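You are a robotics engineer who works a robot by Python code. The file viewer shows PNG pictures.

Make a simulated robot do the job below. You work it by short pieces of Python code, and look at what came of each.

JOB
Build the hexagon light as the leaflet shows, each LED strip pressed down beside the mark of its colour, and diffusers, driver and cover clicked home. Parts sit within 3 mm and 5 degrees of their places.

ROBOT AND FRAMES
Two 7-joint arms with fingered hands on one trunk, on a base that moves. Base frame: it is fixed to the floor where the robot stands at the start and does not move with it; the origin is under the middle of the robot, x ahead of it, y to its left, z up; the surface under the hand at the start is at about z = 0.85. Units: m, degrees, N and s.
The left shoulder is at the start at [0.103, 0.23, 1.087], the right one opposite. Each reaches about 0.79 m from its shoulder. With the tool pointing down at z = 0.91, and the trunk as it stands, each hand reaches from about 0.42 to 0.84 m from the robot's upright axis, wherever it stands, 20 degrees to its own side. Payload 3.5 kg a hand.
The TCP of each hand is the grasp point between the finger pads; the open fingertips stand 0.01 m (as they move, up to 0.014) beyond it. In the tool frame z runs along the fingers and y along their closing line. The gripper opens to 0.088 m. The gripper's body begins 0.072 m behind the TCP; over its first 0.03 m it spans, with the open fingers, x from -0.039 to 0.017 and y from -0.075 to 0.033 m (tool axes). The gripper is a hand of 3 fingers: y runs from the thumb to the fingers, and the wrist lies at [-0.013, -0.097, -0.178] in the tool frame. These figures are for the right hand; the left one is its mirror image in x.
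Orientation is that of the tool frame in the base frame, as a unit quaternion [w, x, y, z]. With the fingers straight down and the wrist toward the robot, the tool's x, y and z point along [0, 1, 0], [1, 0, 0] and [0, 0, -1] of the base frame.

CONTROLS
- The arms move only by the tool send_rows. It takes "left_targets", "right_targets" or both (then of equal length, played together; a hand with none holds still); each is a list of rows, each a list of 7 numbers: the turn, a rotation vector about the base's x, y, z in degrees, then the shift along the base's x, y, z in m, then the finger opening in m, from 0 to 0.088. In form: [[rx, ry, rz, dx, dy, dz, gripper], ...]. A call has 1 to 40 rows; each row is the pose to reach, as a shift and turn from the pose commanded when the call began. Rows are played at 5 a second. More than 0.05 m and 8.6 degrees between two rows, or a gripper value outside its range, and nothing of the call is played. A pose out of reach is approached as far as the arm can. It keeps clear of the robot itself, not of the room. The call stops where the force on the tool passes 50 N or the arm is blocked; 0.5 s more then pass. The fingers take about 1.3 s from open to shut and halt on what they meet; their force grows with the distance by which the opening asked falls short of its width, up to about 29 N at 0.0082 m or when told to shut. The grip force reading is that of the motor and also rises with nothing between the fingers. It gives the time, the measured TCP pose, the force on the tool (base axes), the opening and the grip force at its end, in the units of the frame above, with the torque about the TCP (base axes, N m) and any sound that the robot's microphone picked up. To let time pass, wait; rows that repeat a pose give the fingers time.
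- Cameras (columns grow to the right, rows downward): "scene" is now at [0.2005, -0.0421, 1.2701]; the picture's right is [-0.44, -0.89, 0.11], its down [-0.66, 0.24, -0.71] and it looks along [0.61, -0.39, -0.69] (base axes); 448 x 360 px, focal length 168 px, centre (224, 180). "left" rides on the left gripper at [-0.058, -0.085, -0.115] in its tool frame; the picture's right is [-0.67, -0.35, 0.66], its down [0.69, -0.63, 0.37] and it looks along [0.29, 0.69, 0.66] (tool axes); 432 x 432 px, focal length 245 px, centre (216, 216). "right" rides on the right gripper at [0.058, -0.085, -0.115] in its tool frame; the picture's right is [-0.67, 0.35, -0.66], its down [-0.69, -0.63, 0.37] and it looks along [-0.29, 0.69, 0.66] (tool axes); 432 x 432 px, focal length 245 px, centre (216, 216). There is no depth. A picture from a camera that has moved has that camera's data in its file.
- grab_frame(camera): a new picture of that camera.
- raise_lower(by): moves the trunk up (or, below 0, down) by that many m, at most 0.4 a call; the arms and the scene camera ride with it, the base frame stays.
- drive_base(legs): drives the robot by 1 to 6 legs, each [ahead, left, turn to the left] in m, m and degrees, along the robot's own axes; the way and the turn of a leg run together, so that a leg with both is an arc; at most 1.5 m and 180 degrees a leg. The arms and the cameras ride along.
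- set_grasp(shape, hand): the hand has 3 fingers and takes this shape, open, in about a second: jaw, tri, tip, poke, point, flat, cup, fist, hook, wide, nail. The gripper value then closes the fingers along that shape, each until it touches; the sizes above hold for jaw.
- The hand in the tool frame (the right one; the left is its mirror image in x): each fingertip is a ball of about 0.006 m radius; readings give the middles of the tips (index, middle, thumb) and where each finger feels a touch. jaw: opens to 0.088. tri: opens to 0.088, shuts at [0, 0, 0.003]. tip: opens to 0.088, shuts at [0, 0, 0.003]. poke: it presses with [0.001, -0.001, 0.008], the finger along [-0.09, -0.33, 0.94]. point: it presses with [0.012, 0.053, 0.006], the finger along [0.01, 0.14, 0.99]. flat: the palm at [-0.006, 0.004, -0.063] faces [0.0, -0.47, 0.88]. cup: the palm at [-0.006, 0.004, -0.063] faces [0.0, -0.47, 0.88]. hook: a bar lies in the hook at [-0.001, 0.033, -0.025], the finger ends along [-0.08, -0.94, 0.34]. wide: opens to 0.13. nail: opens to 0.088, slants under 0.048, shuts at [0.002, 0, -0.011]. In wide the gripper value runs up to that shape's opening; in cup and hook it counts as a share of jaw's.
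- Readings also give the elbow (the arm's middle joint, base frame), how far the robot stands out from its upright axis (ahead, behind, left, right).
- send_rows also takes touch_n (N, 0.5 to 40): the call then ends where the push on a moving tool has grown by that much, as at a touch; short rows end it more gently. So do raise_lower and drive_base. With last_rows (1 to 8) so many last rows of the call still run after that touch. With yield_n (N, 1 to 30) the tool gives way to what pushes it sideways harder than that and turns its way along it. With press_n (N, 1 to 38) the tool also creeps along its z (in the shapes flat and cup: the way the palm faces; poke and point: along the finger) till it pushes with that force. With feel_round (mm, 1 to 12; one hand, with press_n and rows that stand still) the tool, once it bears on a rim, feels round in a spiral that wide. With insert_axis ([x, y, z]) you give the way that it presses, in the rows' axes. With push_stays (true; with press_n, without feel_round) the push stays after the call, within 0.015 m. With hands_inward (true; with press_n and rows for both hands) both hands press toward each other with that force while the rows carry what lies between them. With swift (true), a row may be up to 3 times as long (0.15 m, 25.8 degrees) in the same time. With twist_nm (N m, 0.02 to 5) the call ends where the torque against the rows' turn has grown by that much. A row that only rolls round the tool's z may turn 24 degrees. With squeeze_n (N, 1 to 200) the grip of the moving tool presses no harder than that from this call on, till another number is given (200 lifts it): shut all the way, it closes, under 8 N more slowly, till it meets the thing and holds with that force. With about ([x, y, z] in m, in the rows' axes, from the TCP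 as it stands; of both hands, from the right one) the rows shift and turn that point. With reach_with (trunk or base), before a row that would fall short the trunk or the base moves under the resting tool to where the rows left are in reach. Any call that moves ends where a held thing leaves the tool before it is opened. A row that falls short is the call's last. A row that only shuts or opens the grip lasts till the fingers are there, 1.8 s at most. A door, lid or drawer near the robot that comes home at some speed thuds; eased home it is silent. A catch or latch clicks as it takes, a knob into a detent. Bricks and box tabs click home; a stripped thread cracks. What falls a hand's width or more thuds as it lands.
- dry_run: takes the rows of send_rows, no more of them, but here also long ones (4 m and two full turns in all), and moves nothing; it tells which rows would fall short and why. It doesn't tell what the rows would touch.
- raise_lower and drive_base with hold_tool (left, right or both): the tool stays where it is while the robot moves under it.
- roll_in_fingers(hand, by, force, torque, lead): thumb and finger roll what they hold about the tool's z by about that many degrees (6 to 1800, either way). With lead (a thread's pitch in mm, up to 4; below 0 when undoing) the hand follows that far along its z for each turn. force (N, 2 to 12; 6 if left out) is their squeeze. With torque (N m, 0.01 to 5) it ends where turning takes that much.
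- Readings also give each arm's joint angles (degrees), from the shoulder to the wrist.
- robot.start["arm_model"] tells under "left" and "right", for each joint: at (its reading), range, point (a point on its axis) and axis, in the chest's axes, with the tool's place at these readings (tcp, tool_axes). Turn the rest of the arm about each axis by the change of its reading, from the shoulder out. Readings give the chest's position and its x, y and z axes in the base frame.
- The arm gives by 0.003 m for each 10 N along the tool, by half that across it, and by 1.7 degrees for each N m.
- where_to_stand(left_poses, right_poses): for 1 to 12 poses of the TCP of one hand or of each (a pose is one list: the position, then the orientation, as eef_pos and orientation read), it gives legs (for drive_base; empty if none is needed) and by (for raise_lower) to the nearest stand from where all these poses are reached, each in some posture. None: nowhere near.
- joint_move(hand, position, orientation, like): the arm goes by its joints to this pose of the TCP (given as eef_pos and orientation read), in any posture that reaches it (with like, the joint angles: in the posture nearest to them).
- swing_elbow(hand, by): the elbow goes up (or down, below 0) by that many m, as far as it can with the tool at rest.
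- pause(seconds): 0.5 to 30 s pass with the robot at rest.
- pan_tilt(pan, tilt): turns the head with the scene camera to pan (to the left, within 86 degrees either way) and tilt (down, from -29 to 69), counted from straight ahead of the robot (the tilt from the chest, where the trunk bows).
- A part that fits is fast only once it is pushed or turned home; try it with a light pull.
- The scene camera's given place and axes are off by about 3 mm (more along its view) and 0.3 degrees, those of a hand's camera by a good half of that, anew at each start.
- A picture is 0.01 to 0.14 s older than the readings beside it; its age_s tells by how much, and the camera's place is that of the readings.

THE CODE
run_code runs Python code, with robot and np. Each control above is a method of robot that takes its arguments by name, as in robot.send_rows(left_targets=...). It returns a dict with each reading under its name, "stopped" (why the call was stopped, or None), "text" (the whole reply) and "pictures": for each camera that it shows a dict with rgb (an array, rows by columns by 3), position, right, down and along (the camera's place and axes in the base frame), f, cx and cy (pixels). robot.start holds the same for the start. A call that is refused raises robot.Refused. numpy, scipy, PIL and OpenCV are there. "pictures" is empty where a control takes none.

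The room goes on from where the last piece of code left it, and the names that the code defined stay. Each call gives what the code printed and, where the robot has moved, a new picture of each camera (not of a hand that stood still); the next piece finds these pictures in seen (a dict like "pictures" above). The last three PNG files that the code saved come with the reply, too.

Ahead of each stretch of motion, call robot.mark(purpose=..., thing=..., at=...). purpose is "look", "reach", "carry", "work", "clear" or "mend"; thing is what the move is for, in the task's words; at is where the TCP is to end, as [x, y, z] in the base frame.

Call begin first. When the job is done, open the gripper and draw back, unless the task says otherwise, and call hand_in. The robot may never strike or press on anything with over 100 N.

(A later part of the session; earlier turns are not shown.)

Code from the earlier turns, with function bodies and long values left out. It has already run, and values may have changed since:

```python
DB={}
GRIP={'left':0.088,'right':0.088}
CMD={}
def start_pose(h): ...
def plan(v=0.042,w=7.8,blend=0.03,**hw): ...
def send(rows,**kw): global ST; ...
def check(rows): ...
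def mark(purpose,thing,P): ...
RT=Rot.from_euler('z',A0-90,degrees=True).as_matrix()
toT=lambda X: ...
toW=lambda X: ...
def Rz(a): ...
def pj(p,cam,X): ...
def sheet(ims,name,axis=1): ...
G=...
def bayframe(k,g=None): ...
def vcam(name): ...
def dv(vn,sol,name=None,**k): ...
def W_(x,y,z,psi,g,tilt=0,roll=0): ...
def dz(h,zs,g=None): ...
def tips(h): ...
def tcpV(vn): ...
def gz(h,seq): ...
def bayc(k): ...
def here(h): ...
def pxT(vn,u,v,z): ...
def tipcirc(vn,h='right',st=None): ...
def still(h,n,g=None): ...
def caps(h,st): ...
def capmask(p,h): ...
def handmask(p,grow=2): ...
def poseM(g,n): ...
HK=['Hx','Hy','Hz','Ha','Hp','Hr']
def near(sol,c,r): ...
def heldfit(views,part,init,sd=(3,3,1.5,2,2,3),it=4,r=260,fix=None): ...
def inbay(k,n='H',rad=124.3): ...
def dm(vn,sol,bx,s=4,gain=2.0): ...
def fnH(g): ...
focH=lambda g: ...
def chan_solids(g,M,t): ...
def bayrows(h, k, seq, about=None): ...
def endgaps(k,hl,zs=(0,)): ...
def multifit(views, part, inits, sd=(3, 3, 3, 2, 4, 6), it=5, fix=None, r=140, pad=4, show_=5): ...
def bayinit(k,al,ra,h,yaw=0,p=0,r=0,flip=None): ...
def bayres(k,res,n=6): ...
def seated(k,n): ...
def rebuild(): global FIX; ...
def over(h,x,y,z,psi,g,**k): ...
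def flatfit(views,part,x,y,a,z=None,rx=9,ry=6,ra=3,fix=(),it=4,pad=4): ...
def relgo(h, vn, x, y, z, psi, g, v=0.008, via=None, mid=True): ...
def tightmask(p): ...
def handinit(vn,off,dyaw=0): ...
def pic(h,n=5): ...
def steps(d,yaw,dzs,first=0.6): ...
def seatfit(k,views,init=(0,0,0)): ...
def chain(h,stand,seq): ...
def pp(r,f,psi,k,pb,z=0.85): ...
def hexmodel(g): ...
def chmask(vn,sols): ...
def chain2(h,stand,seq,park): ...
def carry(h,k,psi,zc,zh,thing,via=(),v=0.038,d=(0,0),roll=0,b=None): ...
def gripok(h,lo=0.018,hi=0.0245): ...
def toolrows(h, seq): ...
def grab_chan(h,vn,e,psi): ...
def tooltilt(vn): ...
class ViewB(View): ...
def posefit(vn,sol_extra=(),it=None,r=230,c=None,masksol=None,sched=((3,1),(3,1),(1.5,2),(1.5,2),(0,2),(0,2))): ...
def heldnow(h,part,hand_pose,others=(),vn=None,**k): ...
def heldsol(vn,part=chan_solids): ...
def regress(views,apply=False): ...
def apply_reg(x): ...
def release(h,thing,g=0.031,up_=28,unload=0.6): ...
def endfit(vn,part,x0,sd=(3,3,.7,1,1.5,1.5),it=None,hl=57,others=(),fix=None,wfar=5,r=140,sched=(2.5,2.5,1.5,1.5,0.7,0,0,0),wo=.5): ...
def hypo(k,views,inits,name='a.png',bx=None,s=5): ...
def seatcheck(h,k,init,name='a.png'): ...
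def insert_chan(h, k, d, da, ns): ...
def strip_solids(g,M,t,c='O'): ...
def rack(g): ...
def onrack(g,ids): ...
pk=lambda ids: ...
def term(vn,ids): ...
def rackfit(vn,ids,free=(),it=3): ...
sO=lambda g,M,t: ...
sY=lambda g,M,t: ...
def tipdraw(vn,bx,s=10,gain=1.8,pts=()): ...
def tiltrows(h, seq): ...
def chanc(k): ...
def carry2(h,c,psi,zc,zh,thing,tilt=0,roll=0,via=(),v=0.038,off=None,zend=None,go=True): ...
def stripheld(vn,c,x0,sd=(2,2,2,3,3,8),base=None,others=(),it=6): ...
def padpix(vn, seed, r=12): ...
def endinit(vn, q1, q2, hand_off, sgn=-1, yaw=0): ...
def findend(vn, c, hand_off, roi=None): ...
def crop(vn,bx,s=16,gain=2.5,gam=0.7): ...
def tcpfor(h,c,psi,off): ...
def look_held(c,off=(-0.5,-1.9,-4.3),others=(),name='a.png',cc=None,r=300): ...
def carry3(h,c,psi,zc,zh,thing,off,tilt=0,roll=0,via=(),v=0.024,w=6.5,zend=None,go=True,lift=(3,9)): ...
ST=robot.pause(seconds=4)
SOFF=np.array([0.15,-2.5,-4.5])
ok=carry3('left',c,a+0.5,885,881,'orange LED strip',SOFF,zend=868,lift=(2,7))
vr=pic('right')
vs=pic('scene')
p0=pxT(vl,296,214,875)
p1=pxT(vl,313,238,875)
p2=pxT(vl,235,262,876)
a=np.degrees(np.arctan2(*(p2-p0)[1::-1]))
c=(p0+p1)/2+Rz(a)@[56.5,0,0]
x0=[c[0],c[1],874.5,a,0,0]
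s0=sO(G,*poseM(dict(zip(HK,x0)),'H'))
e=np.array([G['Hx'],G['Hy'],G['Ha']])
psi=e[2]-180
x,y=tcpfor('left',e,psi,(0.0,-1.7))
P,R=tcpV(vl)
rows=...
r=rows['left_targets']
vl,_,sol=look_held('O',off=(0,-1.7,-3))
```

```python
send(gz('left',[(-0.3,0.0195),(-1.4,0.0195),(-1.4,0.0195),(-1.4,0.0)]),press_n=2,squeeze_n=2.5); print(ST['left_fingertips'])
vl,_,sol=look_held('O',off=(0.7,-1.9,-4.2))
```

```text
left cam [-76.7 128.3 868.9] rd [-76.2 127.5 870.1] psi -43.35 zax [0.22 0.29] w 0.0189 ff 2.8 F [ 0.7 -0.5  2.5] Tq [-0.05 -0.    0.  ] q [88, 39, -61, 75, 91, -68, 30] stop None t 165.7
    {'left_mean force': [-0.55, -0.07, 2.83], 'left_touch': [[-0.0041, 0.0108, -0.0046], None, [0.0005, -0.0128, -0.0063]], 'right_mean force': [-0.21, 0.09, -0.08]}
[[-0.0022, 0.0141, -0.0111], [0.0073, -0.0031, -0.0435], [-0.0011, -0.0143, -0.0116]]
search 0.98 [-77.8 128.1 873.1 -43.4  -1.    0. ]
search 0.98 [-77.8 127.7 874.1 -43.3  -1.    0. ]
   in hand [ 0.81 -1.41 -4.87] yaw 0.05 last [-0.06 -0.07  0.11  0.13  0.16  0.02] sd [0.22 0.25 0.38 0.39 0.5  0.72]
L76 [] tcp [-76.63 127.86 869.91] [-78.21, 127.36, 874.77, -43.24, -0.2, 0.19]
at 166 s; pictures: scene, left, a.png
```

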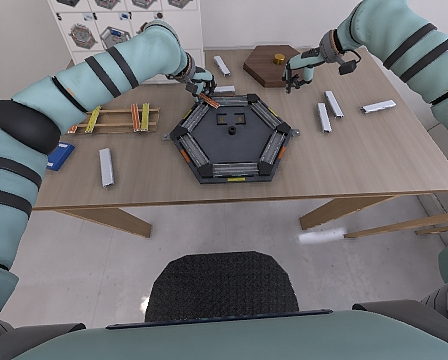

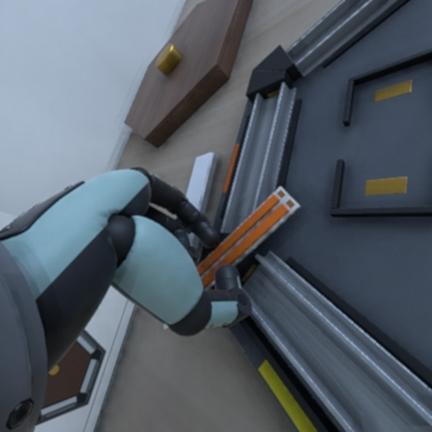

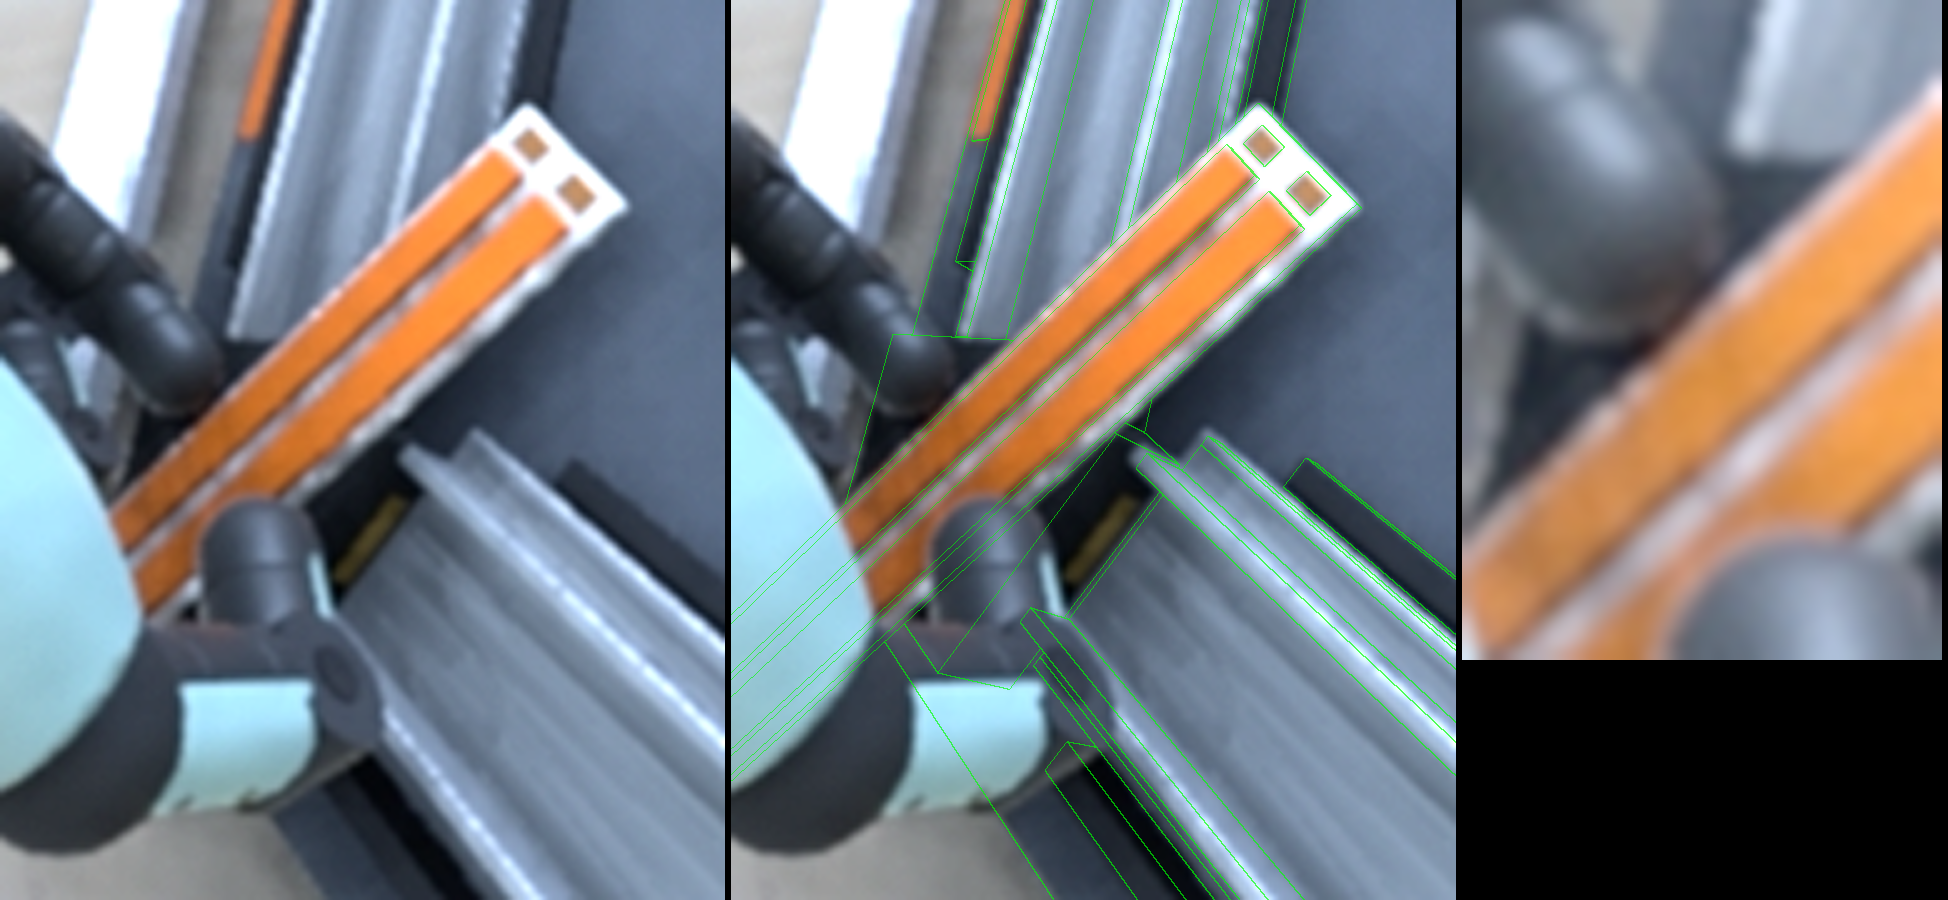

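```python
send(gz('left',[(0,0.0),(0,0.0)]),squeeze_n=5); print(ST['left_fingertips'])
if ST['left_width']<0.0168:
    vl,_,sol=look_held('O',off=(0.7,-1.9,-4.2))
```

```text
left cam [-76.9 128.6 868.9] rd [-76.4 127.8 870.1] psi -43.36 zax [0.21 0.3 ] w 0.0166 ff 4.9 F [0.3 0.1 1.4] Tq [-0.03  0.03 -0.03] q [88, 39, -61, 76, 91, -68, 30] stop None t 166.6
    {'left_mean force': [-0.24, 0.19, 1.62], 'left_touch': [[-0.001, 0.0089, -0.0083], None, [-0.0003, -0.0101, -0.0078]], 'right_mean force': [0.3, 0.16, 0.24]}
[[-0.0014, 0.0129, -0.0112], [0.0072, -0.0021, -0.0472], [-0.0019, -0.0139, -0.0126]]
search 0.98 [-78.1 128.4 873.1 -43.4  -2.    0. ]
search 0.98 [-78.1 127.9 874.  -43.3  -2.    0. ]
   in hand [ 0.48 -0.91 -4.79] yaw -0.14 last [ 0.02  0.01 -0.01  0.09  0.14  0.01] sd [0.21 0.24 0.37 0.38 0.49 0.73]
L77 [] tcp [-76.92 128.07 869.8 ] [-77.91, 127.7, 874.58, -43.43, -0.68, 0.01]
at 167 s; pictures: scene, a.png
```

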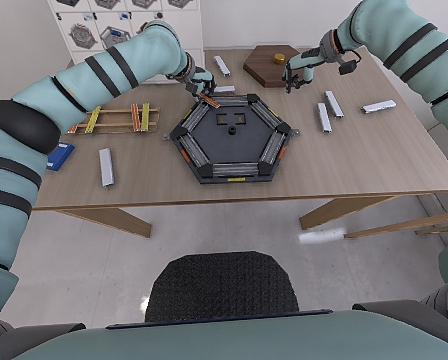

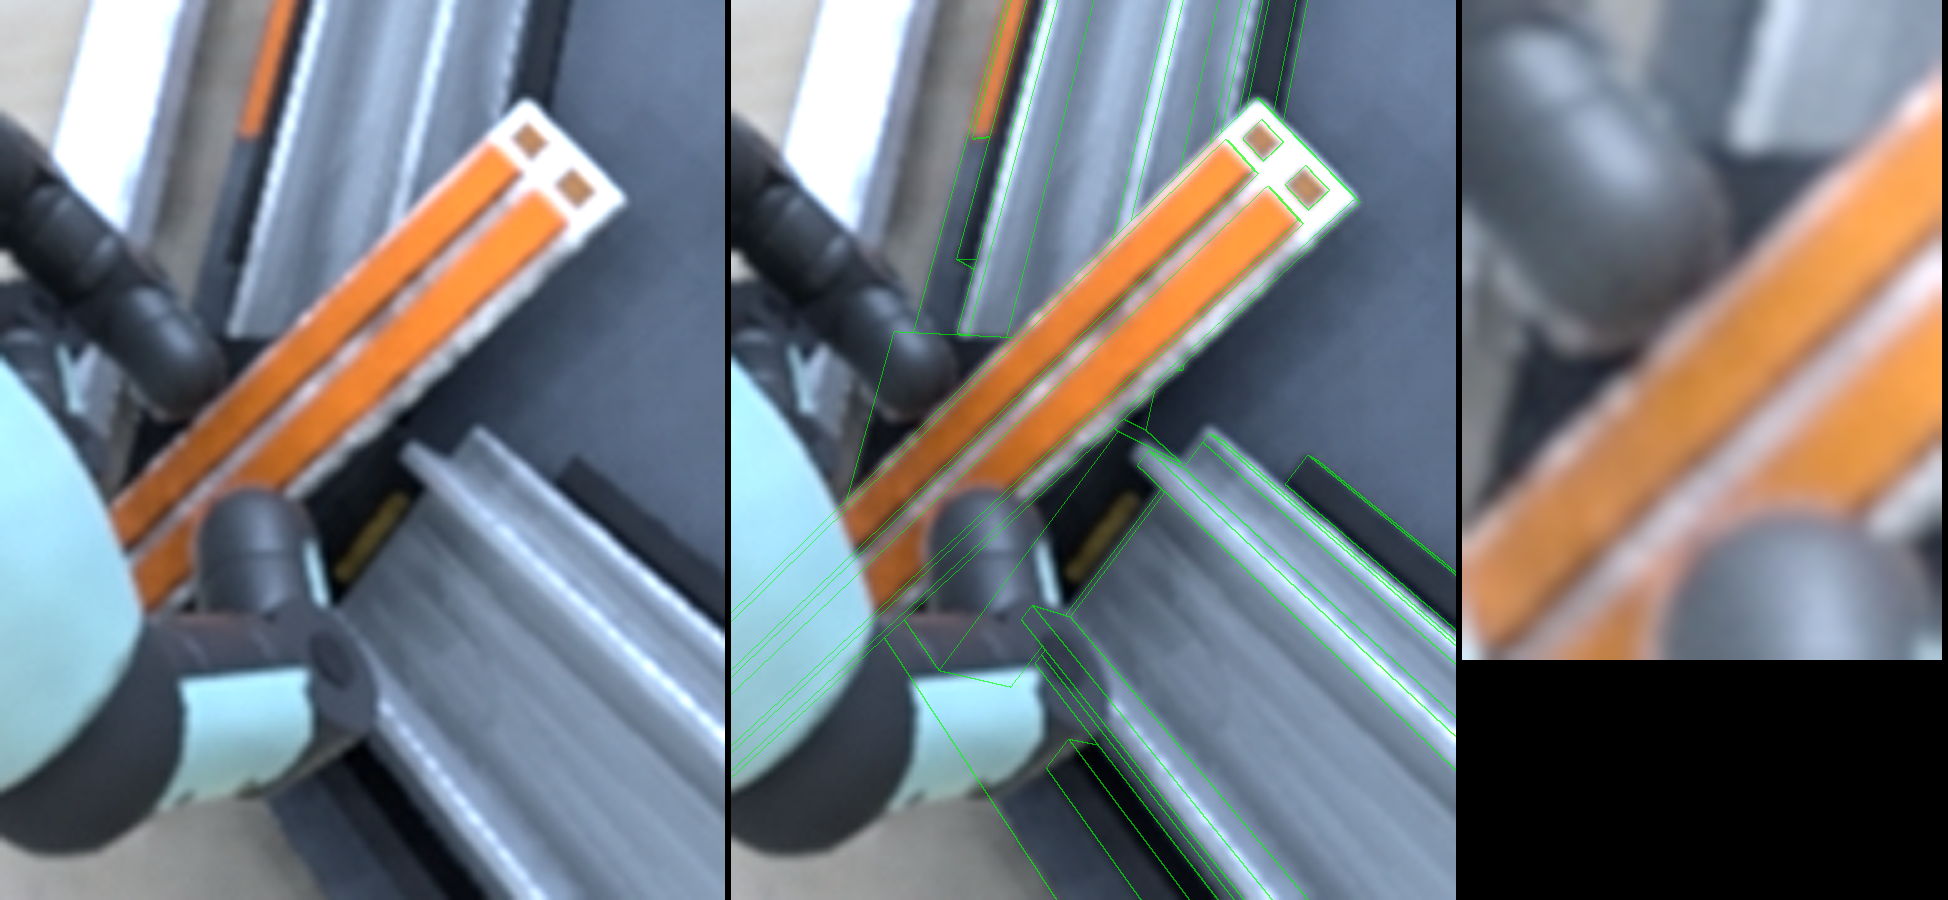

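```python
c,a=chanc(0); SOFF=np.array([0.4,-2.2,-4.4])
P,R=tcpV(vl); x,y=tcpfor('left',c,a+0.3,SOFF); x1,y1=tcpfor('left',(-64,125.8),a+0.3,SOFF)
zz=P[2]+5.0
CMD['left']=(toW([P[0],P[1],zz]),RT@R)
try: rows=plan(v=0.016,w=7.5,blend=0.006,left=[W_(x1,y1,zz,a+0.3,0),W_(x,y,zz+.5,a+0.3,0)])
finally: CMD.pop('left')
R_=np.array(rows['left_targets']); R_[:,5]+=0.005
rows={'left_targets':dz('left',[1,4.5])['left_targets']+R_.tolist()}; print(np.round(rows['left_targets'],3)); o=check(rows)
if 'every row' in o['text']:
    mark('carry','orange LED strip',toW([x,y,868])); send(rows,squeeze_n=1.2); print(ST['left_fingertips'])
    if ST['stopped'] is None: vl,on,sol=look_held('O',off=SOFF,others=('right',))
```

```text
[[ 0.     0.     0.     0.     0.     0.001  0.   ]
 [ 0.     0.     0.     0.     0.     0.004  0.   ]
 [ 0.022  0.035  3.662 -0.    -0.001  0.005  0.   ]
 [ 0.067  0.105 10.987 -0.001 -0.003  0.005  0.   ]
 [ 0.112  0.174 18.312 -0.002 -0.005  0.005  0.   ]
 [ 0.157  0.244 25.636 -0.003 -0.007  0.005  0.   ]
 [ 0.202  0.314 32.961 -0.004 -0.01   0.005  0.   ]
 [ 0.247  0.383 40.286 -0.006 -0.013  0.005  0.   ]
 [ 0.265  0.41  43.09  -0.012 -0.026  0.005  0.   ]
 [ 0.265  0.41  43.09  -0.018 -0.04   0.005  0.   ]
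 [ 0.265  0.41  43.09  -0.025 -0.054  0.005  0.   ]
 [ 0.265  0.41  43.09  -0.029 -0.065  0.005  0.   ]
 [ 0.265  0.41  43.09  -0.032 -0.07   0.006  0.   ]]
13 rows; every row is in reach
left cam [-47.3 126.7 874.1] rd [-48.3 127.7 872.9] psi -0.48 zax [-0.02 -0.18] w 0.0054 ff 0.1 F [ 0.8  0.8 -0.3] Tq [ 0.02 -0.   -0.02] q [96, 30, -70, 76, 78, -90, 96] stop stopped in row 11 (left hand): the held thing left the tool; the commanded pose is now the measured one t 169.1
    {'stopped in row 11 (left hand)': 'the held thing left the tool; the commanded pose is now the measured one'}
[[-0.0036, 0.0074, -0.0095], [0.007, -0.0037, -0.039], [-0.0017, -0.0085, -0.0115]]
at 169 s; pictures: scene, left
```

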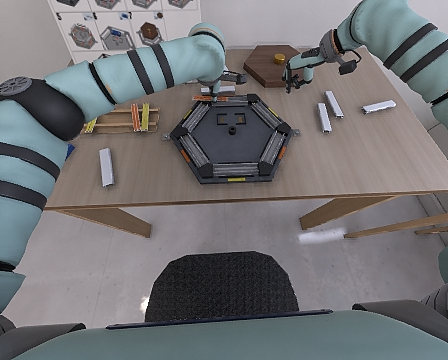

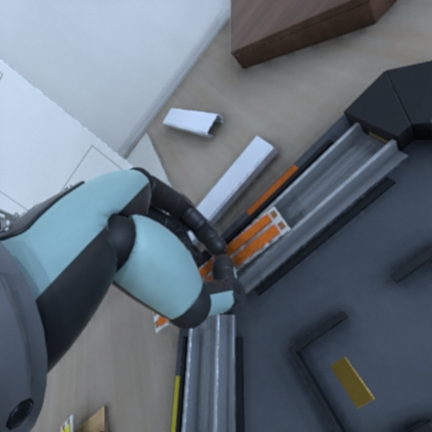

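```python
vl=pic('left'); vr=pic('right'); print(vl,vr)
p0=pxT(vl,274,207,874); p1=pxT(vl,290,229,874); p2=pxT(vl,157,332,876); print(p0,p1,p2)
a=np.degrees(np.arctan2(*(p1-p2)[1::-1])); c=(p0+p1)/2-Rz(a)@[56.5,0,0]; print(c,a)
x0=[c[0],c[1],874.3,a,0,0]; s0=sO(G,*poseM(dict(zip(HK,x0)),'H'))
posefit(vl,s0); posefit(vr,s0,c=c); print(tcpV(vl)[0])
sol=stripheld(vl,'O',x0,sd=(4,4,2,5,5,4),others=[vr]); print([round(float(G[k]),2) for k in HK]); _=inbay(0); endgaps(0,56.5)
b_=(140,150,330,345)
sheet([dv(vl,sol,s=5,gain=1.9,bx=b_,plain=True),dv(vl,sol,s=5,gain=1.9,bx=b_)],'a.png')
sheet([dv(vr,sol,s=8,gain=1.9,bx=(130,20,250,130),plain=True),dv(vr,sol,s=8,gain=1.9,bx=(130,20,250,130))],'b.png')
```

```text
L78 R79
[ -2.6831 131.4067 874.    ] [ -3.8914 113.3562 874.    ] [-115.8829  121.4713  876.    ]
[-59.6395 126.4648 874.    ] -4.144503160624464
[-49.2066 126.4436 874.6154]
   in hand [12.28 -0.4  -0.28] yaw -3.55 last [ 0.02 -0.03  0.04 -0.03 -0.03 -0.01] sd [0.17 0.23 0.28 0.19 0.23 1.08]
[-61.49, 126.14, 874.91, -3.96, 1.11, 0.28]
bay 0 along -61.01 radial 2.76 above plate 14.07 yaw -3.75 pitch 1.11 roll 0.28
   ends (along,radial,height): [[-117.38, 6.46, 15.17], [-4.64, -0.94, 12.97]]
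at 169 s; pictures: a.png, b.png
```

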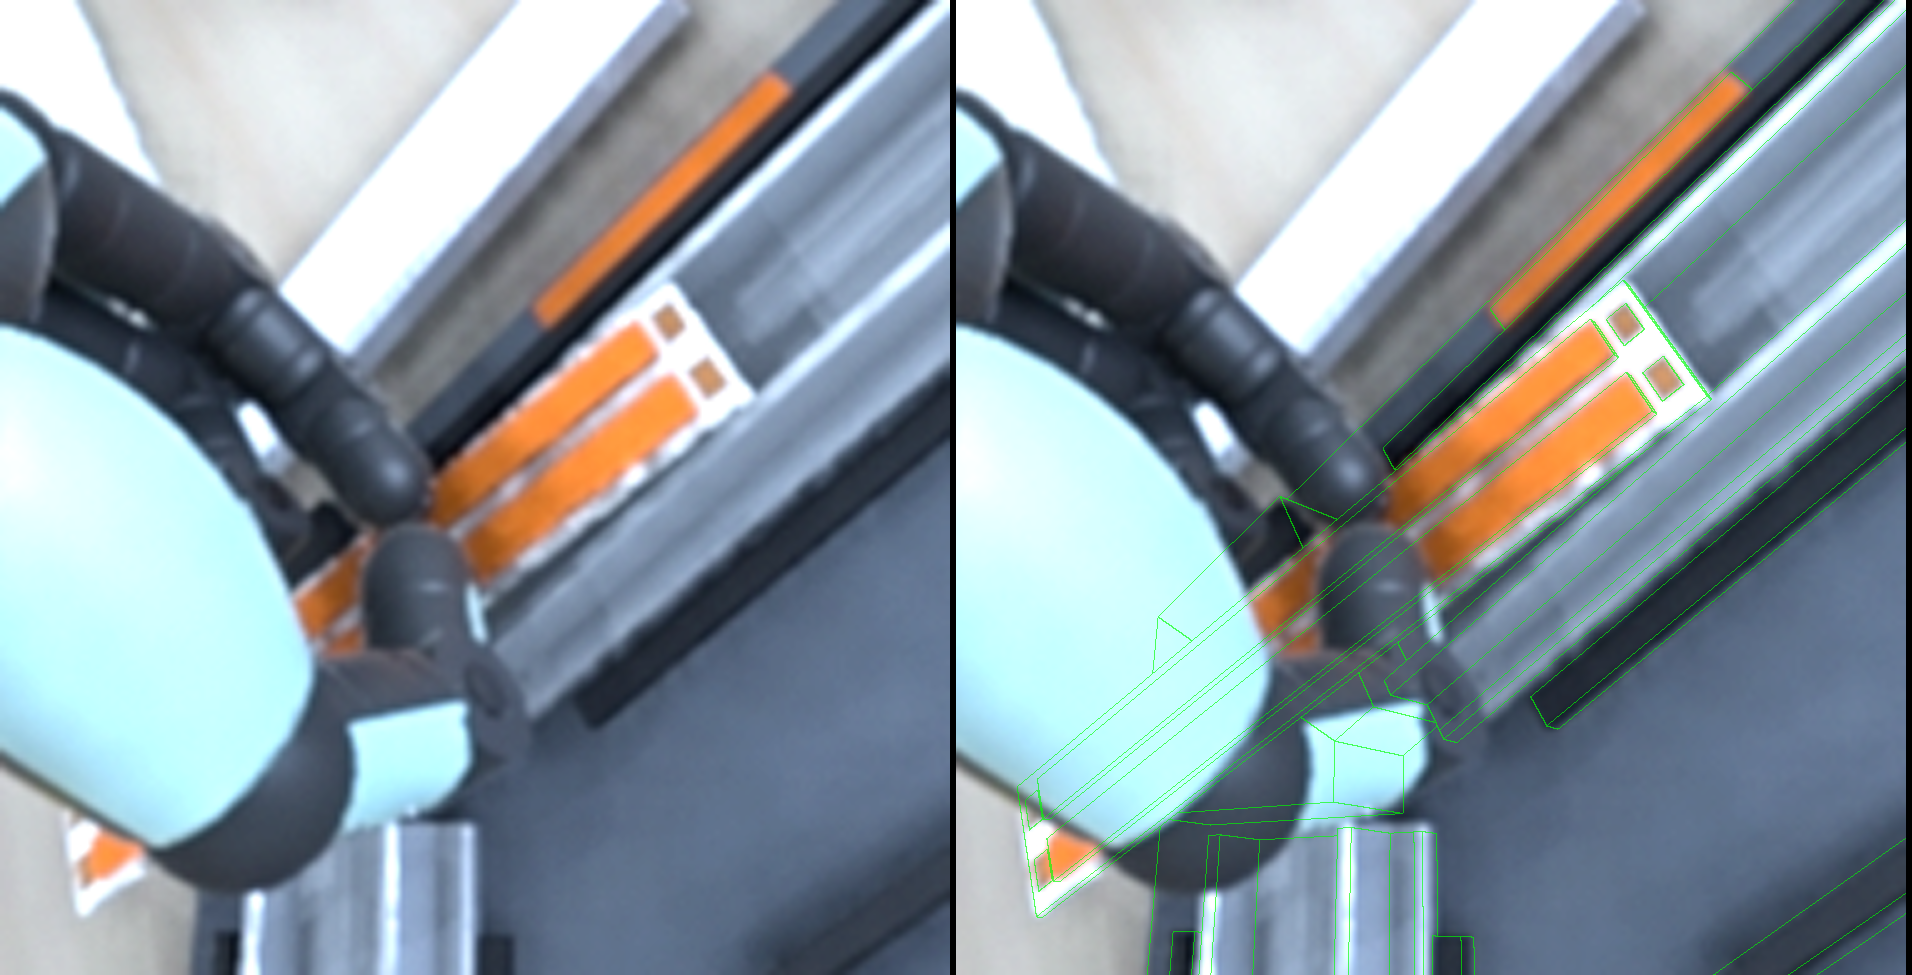

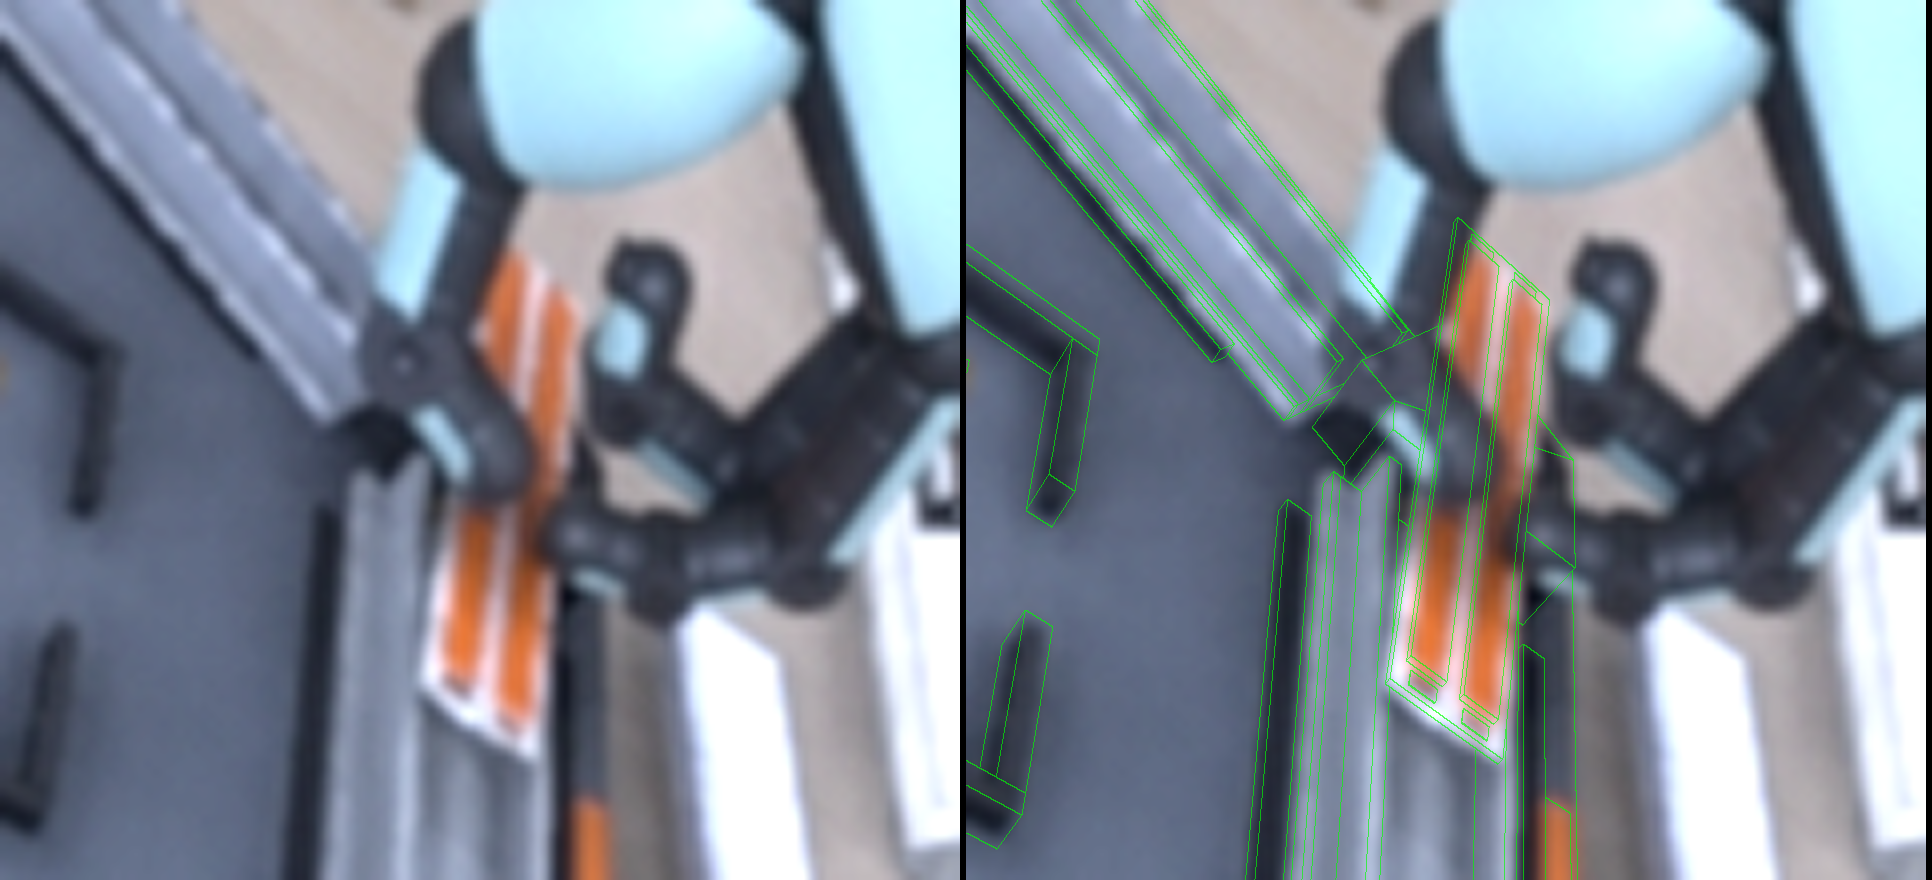

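```python
psi=-3.9; x,y=-54.0,125.5+1.3
mark('mend','orange LED strip',toW([x,y,867]))
P,R=tcpV(vl); CMD['left']=(toW(P),RT@R); GRIP['left']=0.005
try: rows=plan(v=0.004,blend=0.002,left=[W_(x,y,873.5,psi,0.024),W_(x,y,866.6,psi,0.0225)])
finally: CMD.pop('left')
r=rows['left_targets']
for q in r[:-1]: q[6]=0.0245
r.insert(0,[0.,0.,0.,0.,0.,0.0008,0.0245])
send(rows,touch_n=2.5); print(ST['left_fingertips'])
vl=pic('left'); vr=pic('right'); x0=[G[k] for k in HK]; s0=sO(G,*poseM(dict(zip(HK,x0)),'H')); posefit(vl,s0); posefit(vr,s0,c=c); print(vl,vr,tcpV(vl)[0])
sol=stripheld(vl,'O',x0,sd=(4,4,2,5,5,4),others=[vr]); _=inbay(0); endgaps(0,56.5)
sheet([dv(vl,sol,s=5,gain=1.9,bx=b_,plain=True),dv(vr,sol,s=8,gain=1.9,bx=(130,20,250,130),plain=True)],'a.png')
```

```text
left cam [-52.  126.9 866.1] rd [-52.9 127.3 866.1] psi -3.63 zax [-0.1  0.1] w 0.0243 ff 0.1 F [-0.1 -0.5  1.4] Tq [-0.05  0.03 -0.02] q [95, 31, -70, 77, 76, -87, 92] stop None t 171.3
    {'left_touch': [None, None, [0.0008, -0.0132, -0.0058]]}
[[-0.0025, 0.0178, -0.0105], [0.0068, -0.003, -0.0397], [-0.0017, -0.0176, -0.0116]]
L80 R81 [-53.5818 126.5285 866.8495]
   in hand [ 7.77 -1.05 -7.95] yaw -0.13 last [-0.01  0.01 -0.01 -0.02 -0.02  0.  ] sd [0.15 0.19 0.21 0.21 0.23 0.78]
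bay 0 along -60.90 radial 2.61 above plate 13.98 yaw -3.56 pitch 0.19 roll -0.23
   ends (along,radial,height): [[-117.29, 6.12, 14.17], [-4.51, -0.9, 13.8]]
at 171 s; pictures: scene, left, a.png
```

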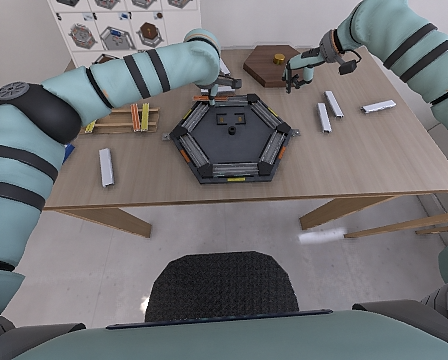

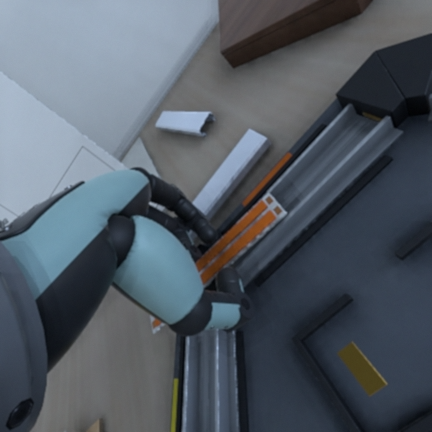

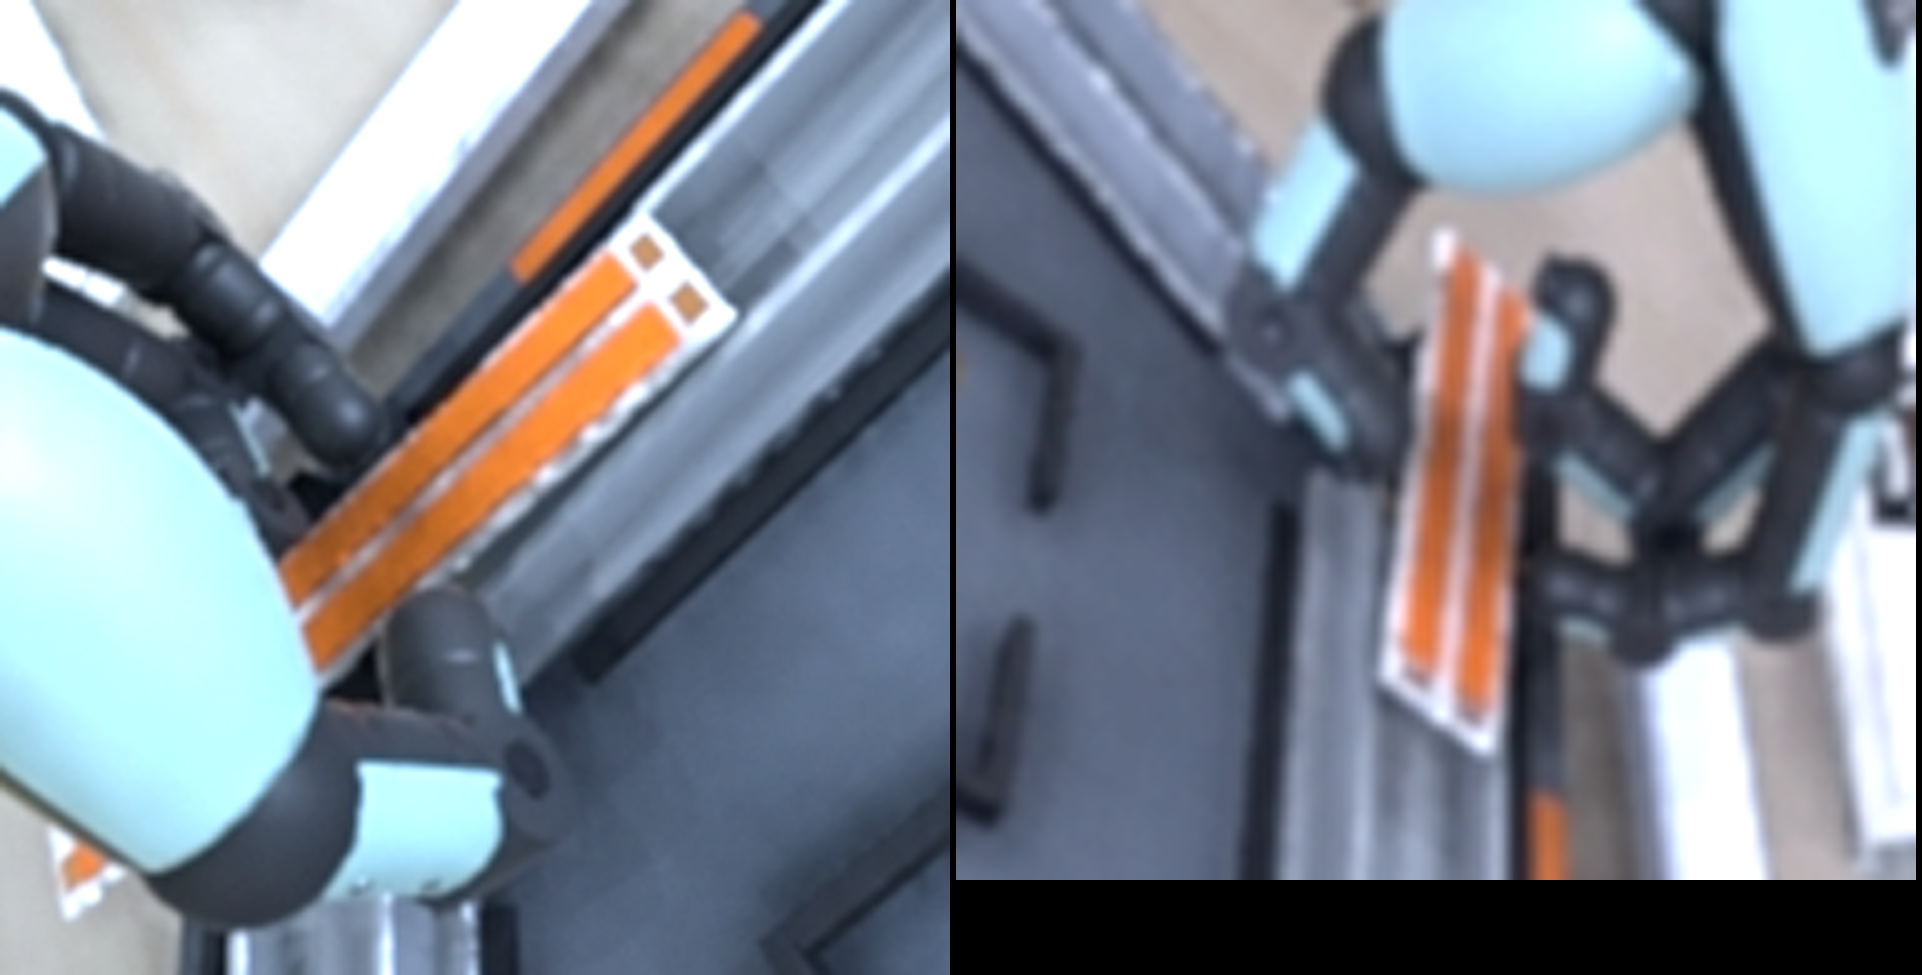

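```python
send(gz('left',[(0.5,0.020),(0.5,0.0)]),squeeze_n=1.5); print(ST['left_fingertips'])
def refit(c,others=('right',),sd=(4,4,2,5,5,4),x0=None,k=0,b_=(140,150,330,345),rb=None,name='a.png'):
    vl=pic('left'); on=[pic(o) for o in others]; x0=[G[k_] for k_ in HK] if x0 is None else x0
    s0=strip_solids(G,*poseM(dict(zip(HK,x0)),'H'),c); posefit(vl,s0)
    for o in on: posefit(o,s0,c=np.array(x0[:3]))
    print(vl,on,'tcp',tcpV(vl)[0].round(2))
    sol=stripheld(vl,c,x0,sd=sd,others=on); d,da=inbay(k); endgaps(k,56.5); print('   channel at',[round(float(G['b%d%s'%(k,q)]),2) for q in 'xya'])
    ims=[dv(vl,sol,s=5,gain=1.8,bx=b_)]
    for o in on:
        q=pj(DB[o],vcam(o),np.array(x0[:3]))[0].astype(int); rb=(max(0,q[0]-60),max(0,q[1]-60),min(432,q[0]+60),min(432,q[1]+60)); ims.append(dv(o,sol,s=8,gain=1.8,bx=rb))
    sheet(ims,name); return vl,d,da
vl,d,da=refit('O')
```

```text
left cam [-53.3 126.8 867.8] rd [-52.3 127.  867.2] psi -3.67 zax [-0.16  0.09] w 0.0162 ff 1.1 F [ 0.5 -0.7  1.2] Tq [-0.01 -0.   -0.01] q [95, 31, -70, 77, 77, -87, 92] stop None t 173.2
    {'left_touch': [[-0.0009, 0.0087, -0.0087], None, [0.0, -0.0107, -0.0084]]}
[[-0.0016, 0.0141, -0.0106], [0.0083, -0.0031, -0.0416], [-0.0024, -0.0156, -0.012]]
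L82 ['R83'] tcp [-53.58 127.04 867.47]
   in hand [ 7.72 -1.31 -7.42] yaw -0.22 last [ 0.02  0.    0.01 -0.03 -0.02  0.02] sd [0.14 0.21 0.23 0.24 0.28 0.81]
bay 0 along -60.86 radial 2.86 above plate 14.08 yaw -3.67 pitch 0.58 roll 0.34
   ends (along,radial,height): [[-117.24, 6.48, 14.65], [-4.48, -0.76, 13.5]]
   channel at [-0.3, 2.05, -0.3]
at 173 s; pictures: scene, left, a.png
```

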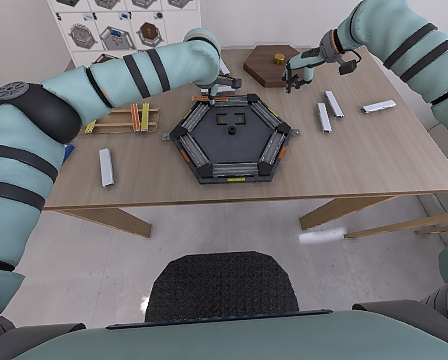

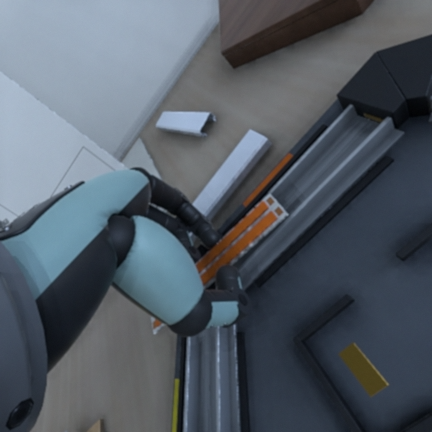

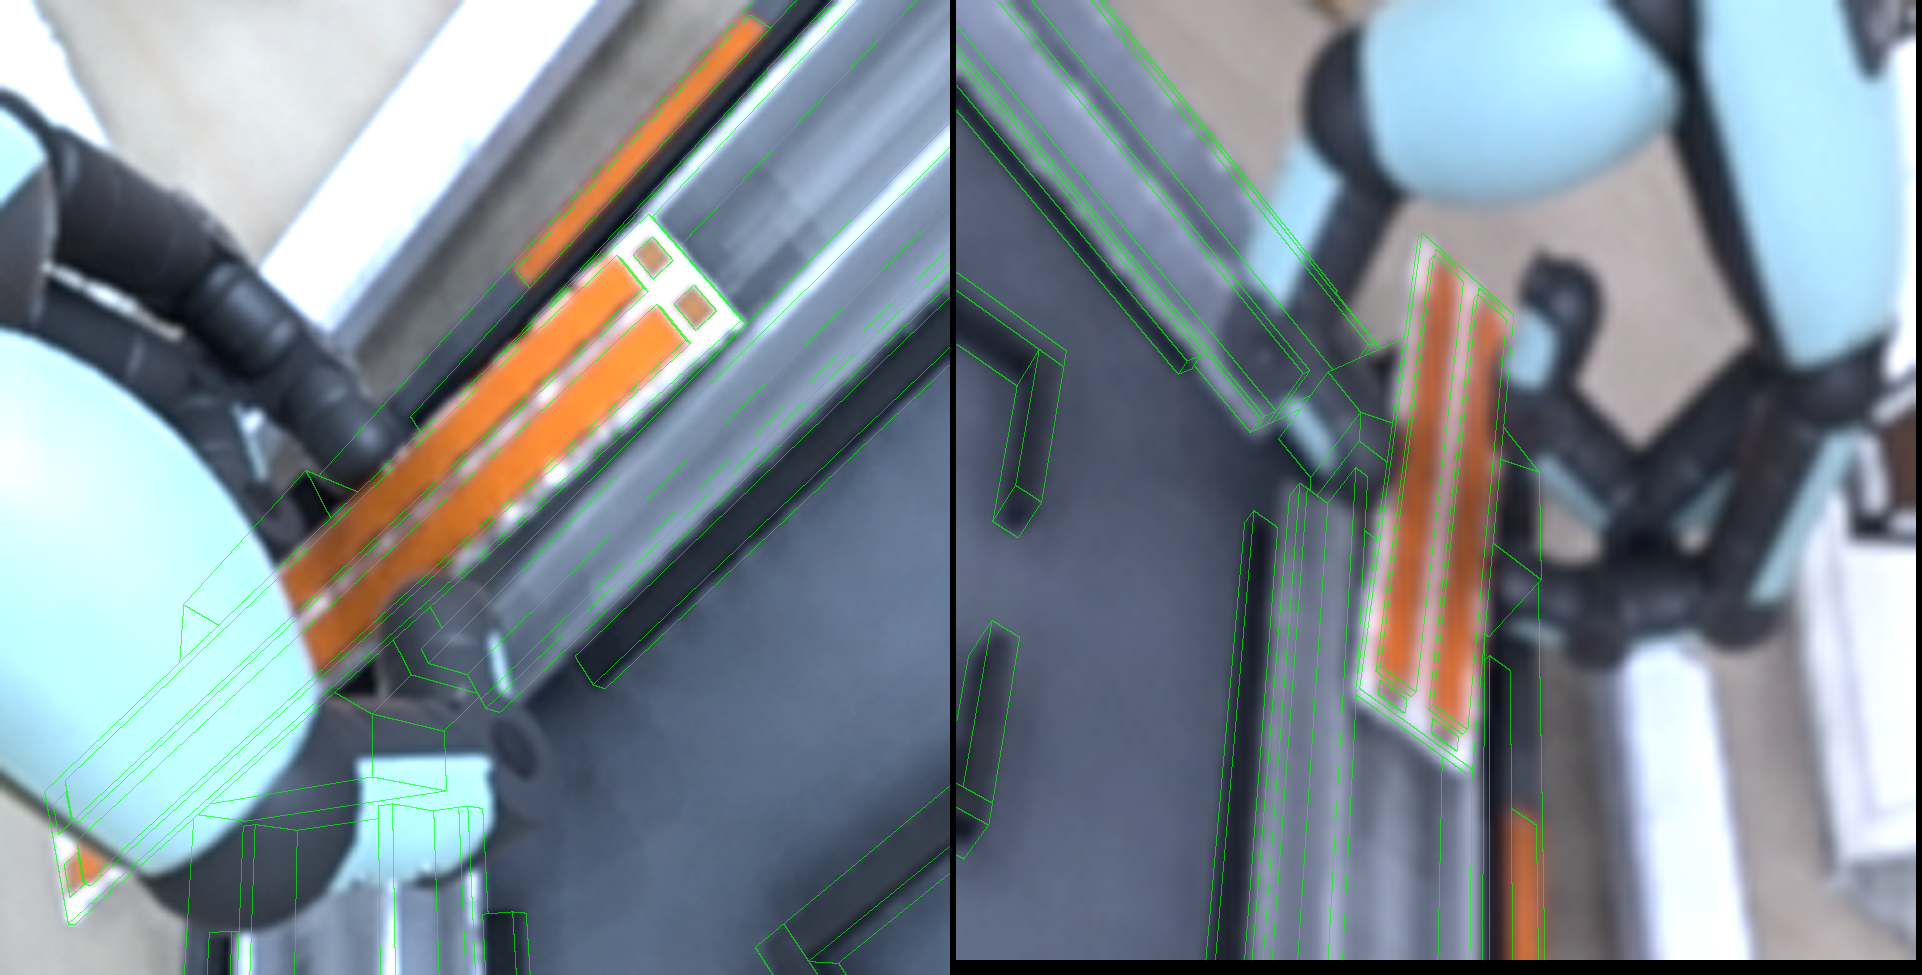

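```python
c,a=chanc(0); mark('carry','orange LED strip',toW([c[0]+8,c[1]+1,868]))
dy=-0.3-da; L=0.2-d[0]; rr=2.05-(d[1]-7.7*np.sin(np.radians(dy)))
seq=[(1.5,rr*.3,1.2,dy*.35),(8,rr*.7,1.5,dy*.75),(22,rr,1.5,dy),(38,rr,1.5,dy),(51,rr,1.4,dy),(L-2.5,rr,1.2,dy),(L,rr,1.0,dy)]
send(bayrows('left',0,seq),squeeze_n=1.2); print(ST['left_fingertips'])
M,t=bayframe(0); P,R=start_pose('left'); x=toT(P)+RT.T@R@[7.7,-1.3,-7]
vl,d,da=refit('O',x0=[*x,a,0,0])
```

```text
left cam [  8.6 127.1 867.4] rd [  8.4 127.6 866.8] psi -0.40 zax [0.12 0.16] w 0.0158 ff 1.4 F [-0.5 -0.3  0.4] Tq [ 0.   -0.03  0.03] q [99, 20, -70, 65, 76, -89, 96] stop None t 175.5
    {'left_touch': [[-0.0016, 0.0088, -0.0096], None, [-0.0007, -0.0119, -0.0078]]}
[[-0.002, 0.0133, -0.0097], [0.0079, -0.0039, -0.0422], [-0.0001, -0.0149, -0.0118]]
L84 ['R85'] tcp [  8.36 127.08 867.89]
   in hand [ 7.73 -1.44 -6.84] yaw -0.96 last [ 0.01  0.01 -0.01  0.01  0.03  0.05] sd [0.14 0.15 0.16 0.19 0.2  0.71]
bay 0 along 1.10 radial 2.52 above plate 13.89 yaw -1.09 pitch -2.55 roll 5.05
   ends (along,radial,height): [[-55.33, 3.59, 11.37], [57.54, 1.45, 16.41]]
   channel at [-0.3, 2.05, -0.3]
at 176 s; pictures: scene, left, a.png
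```

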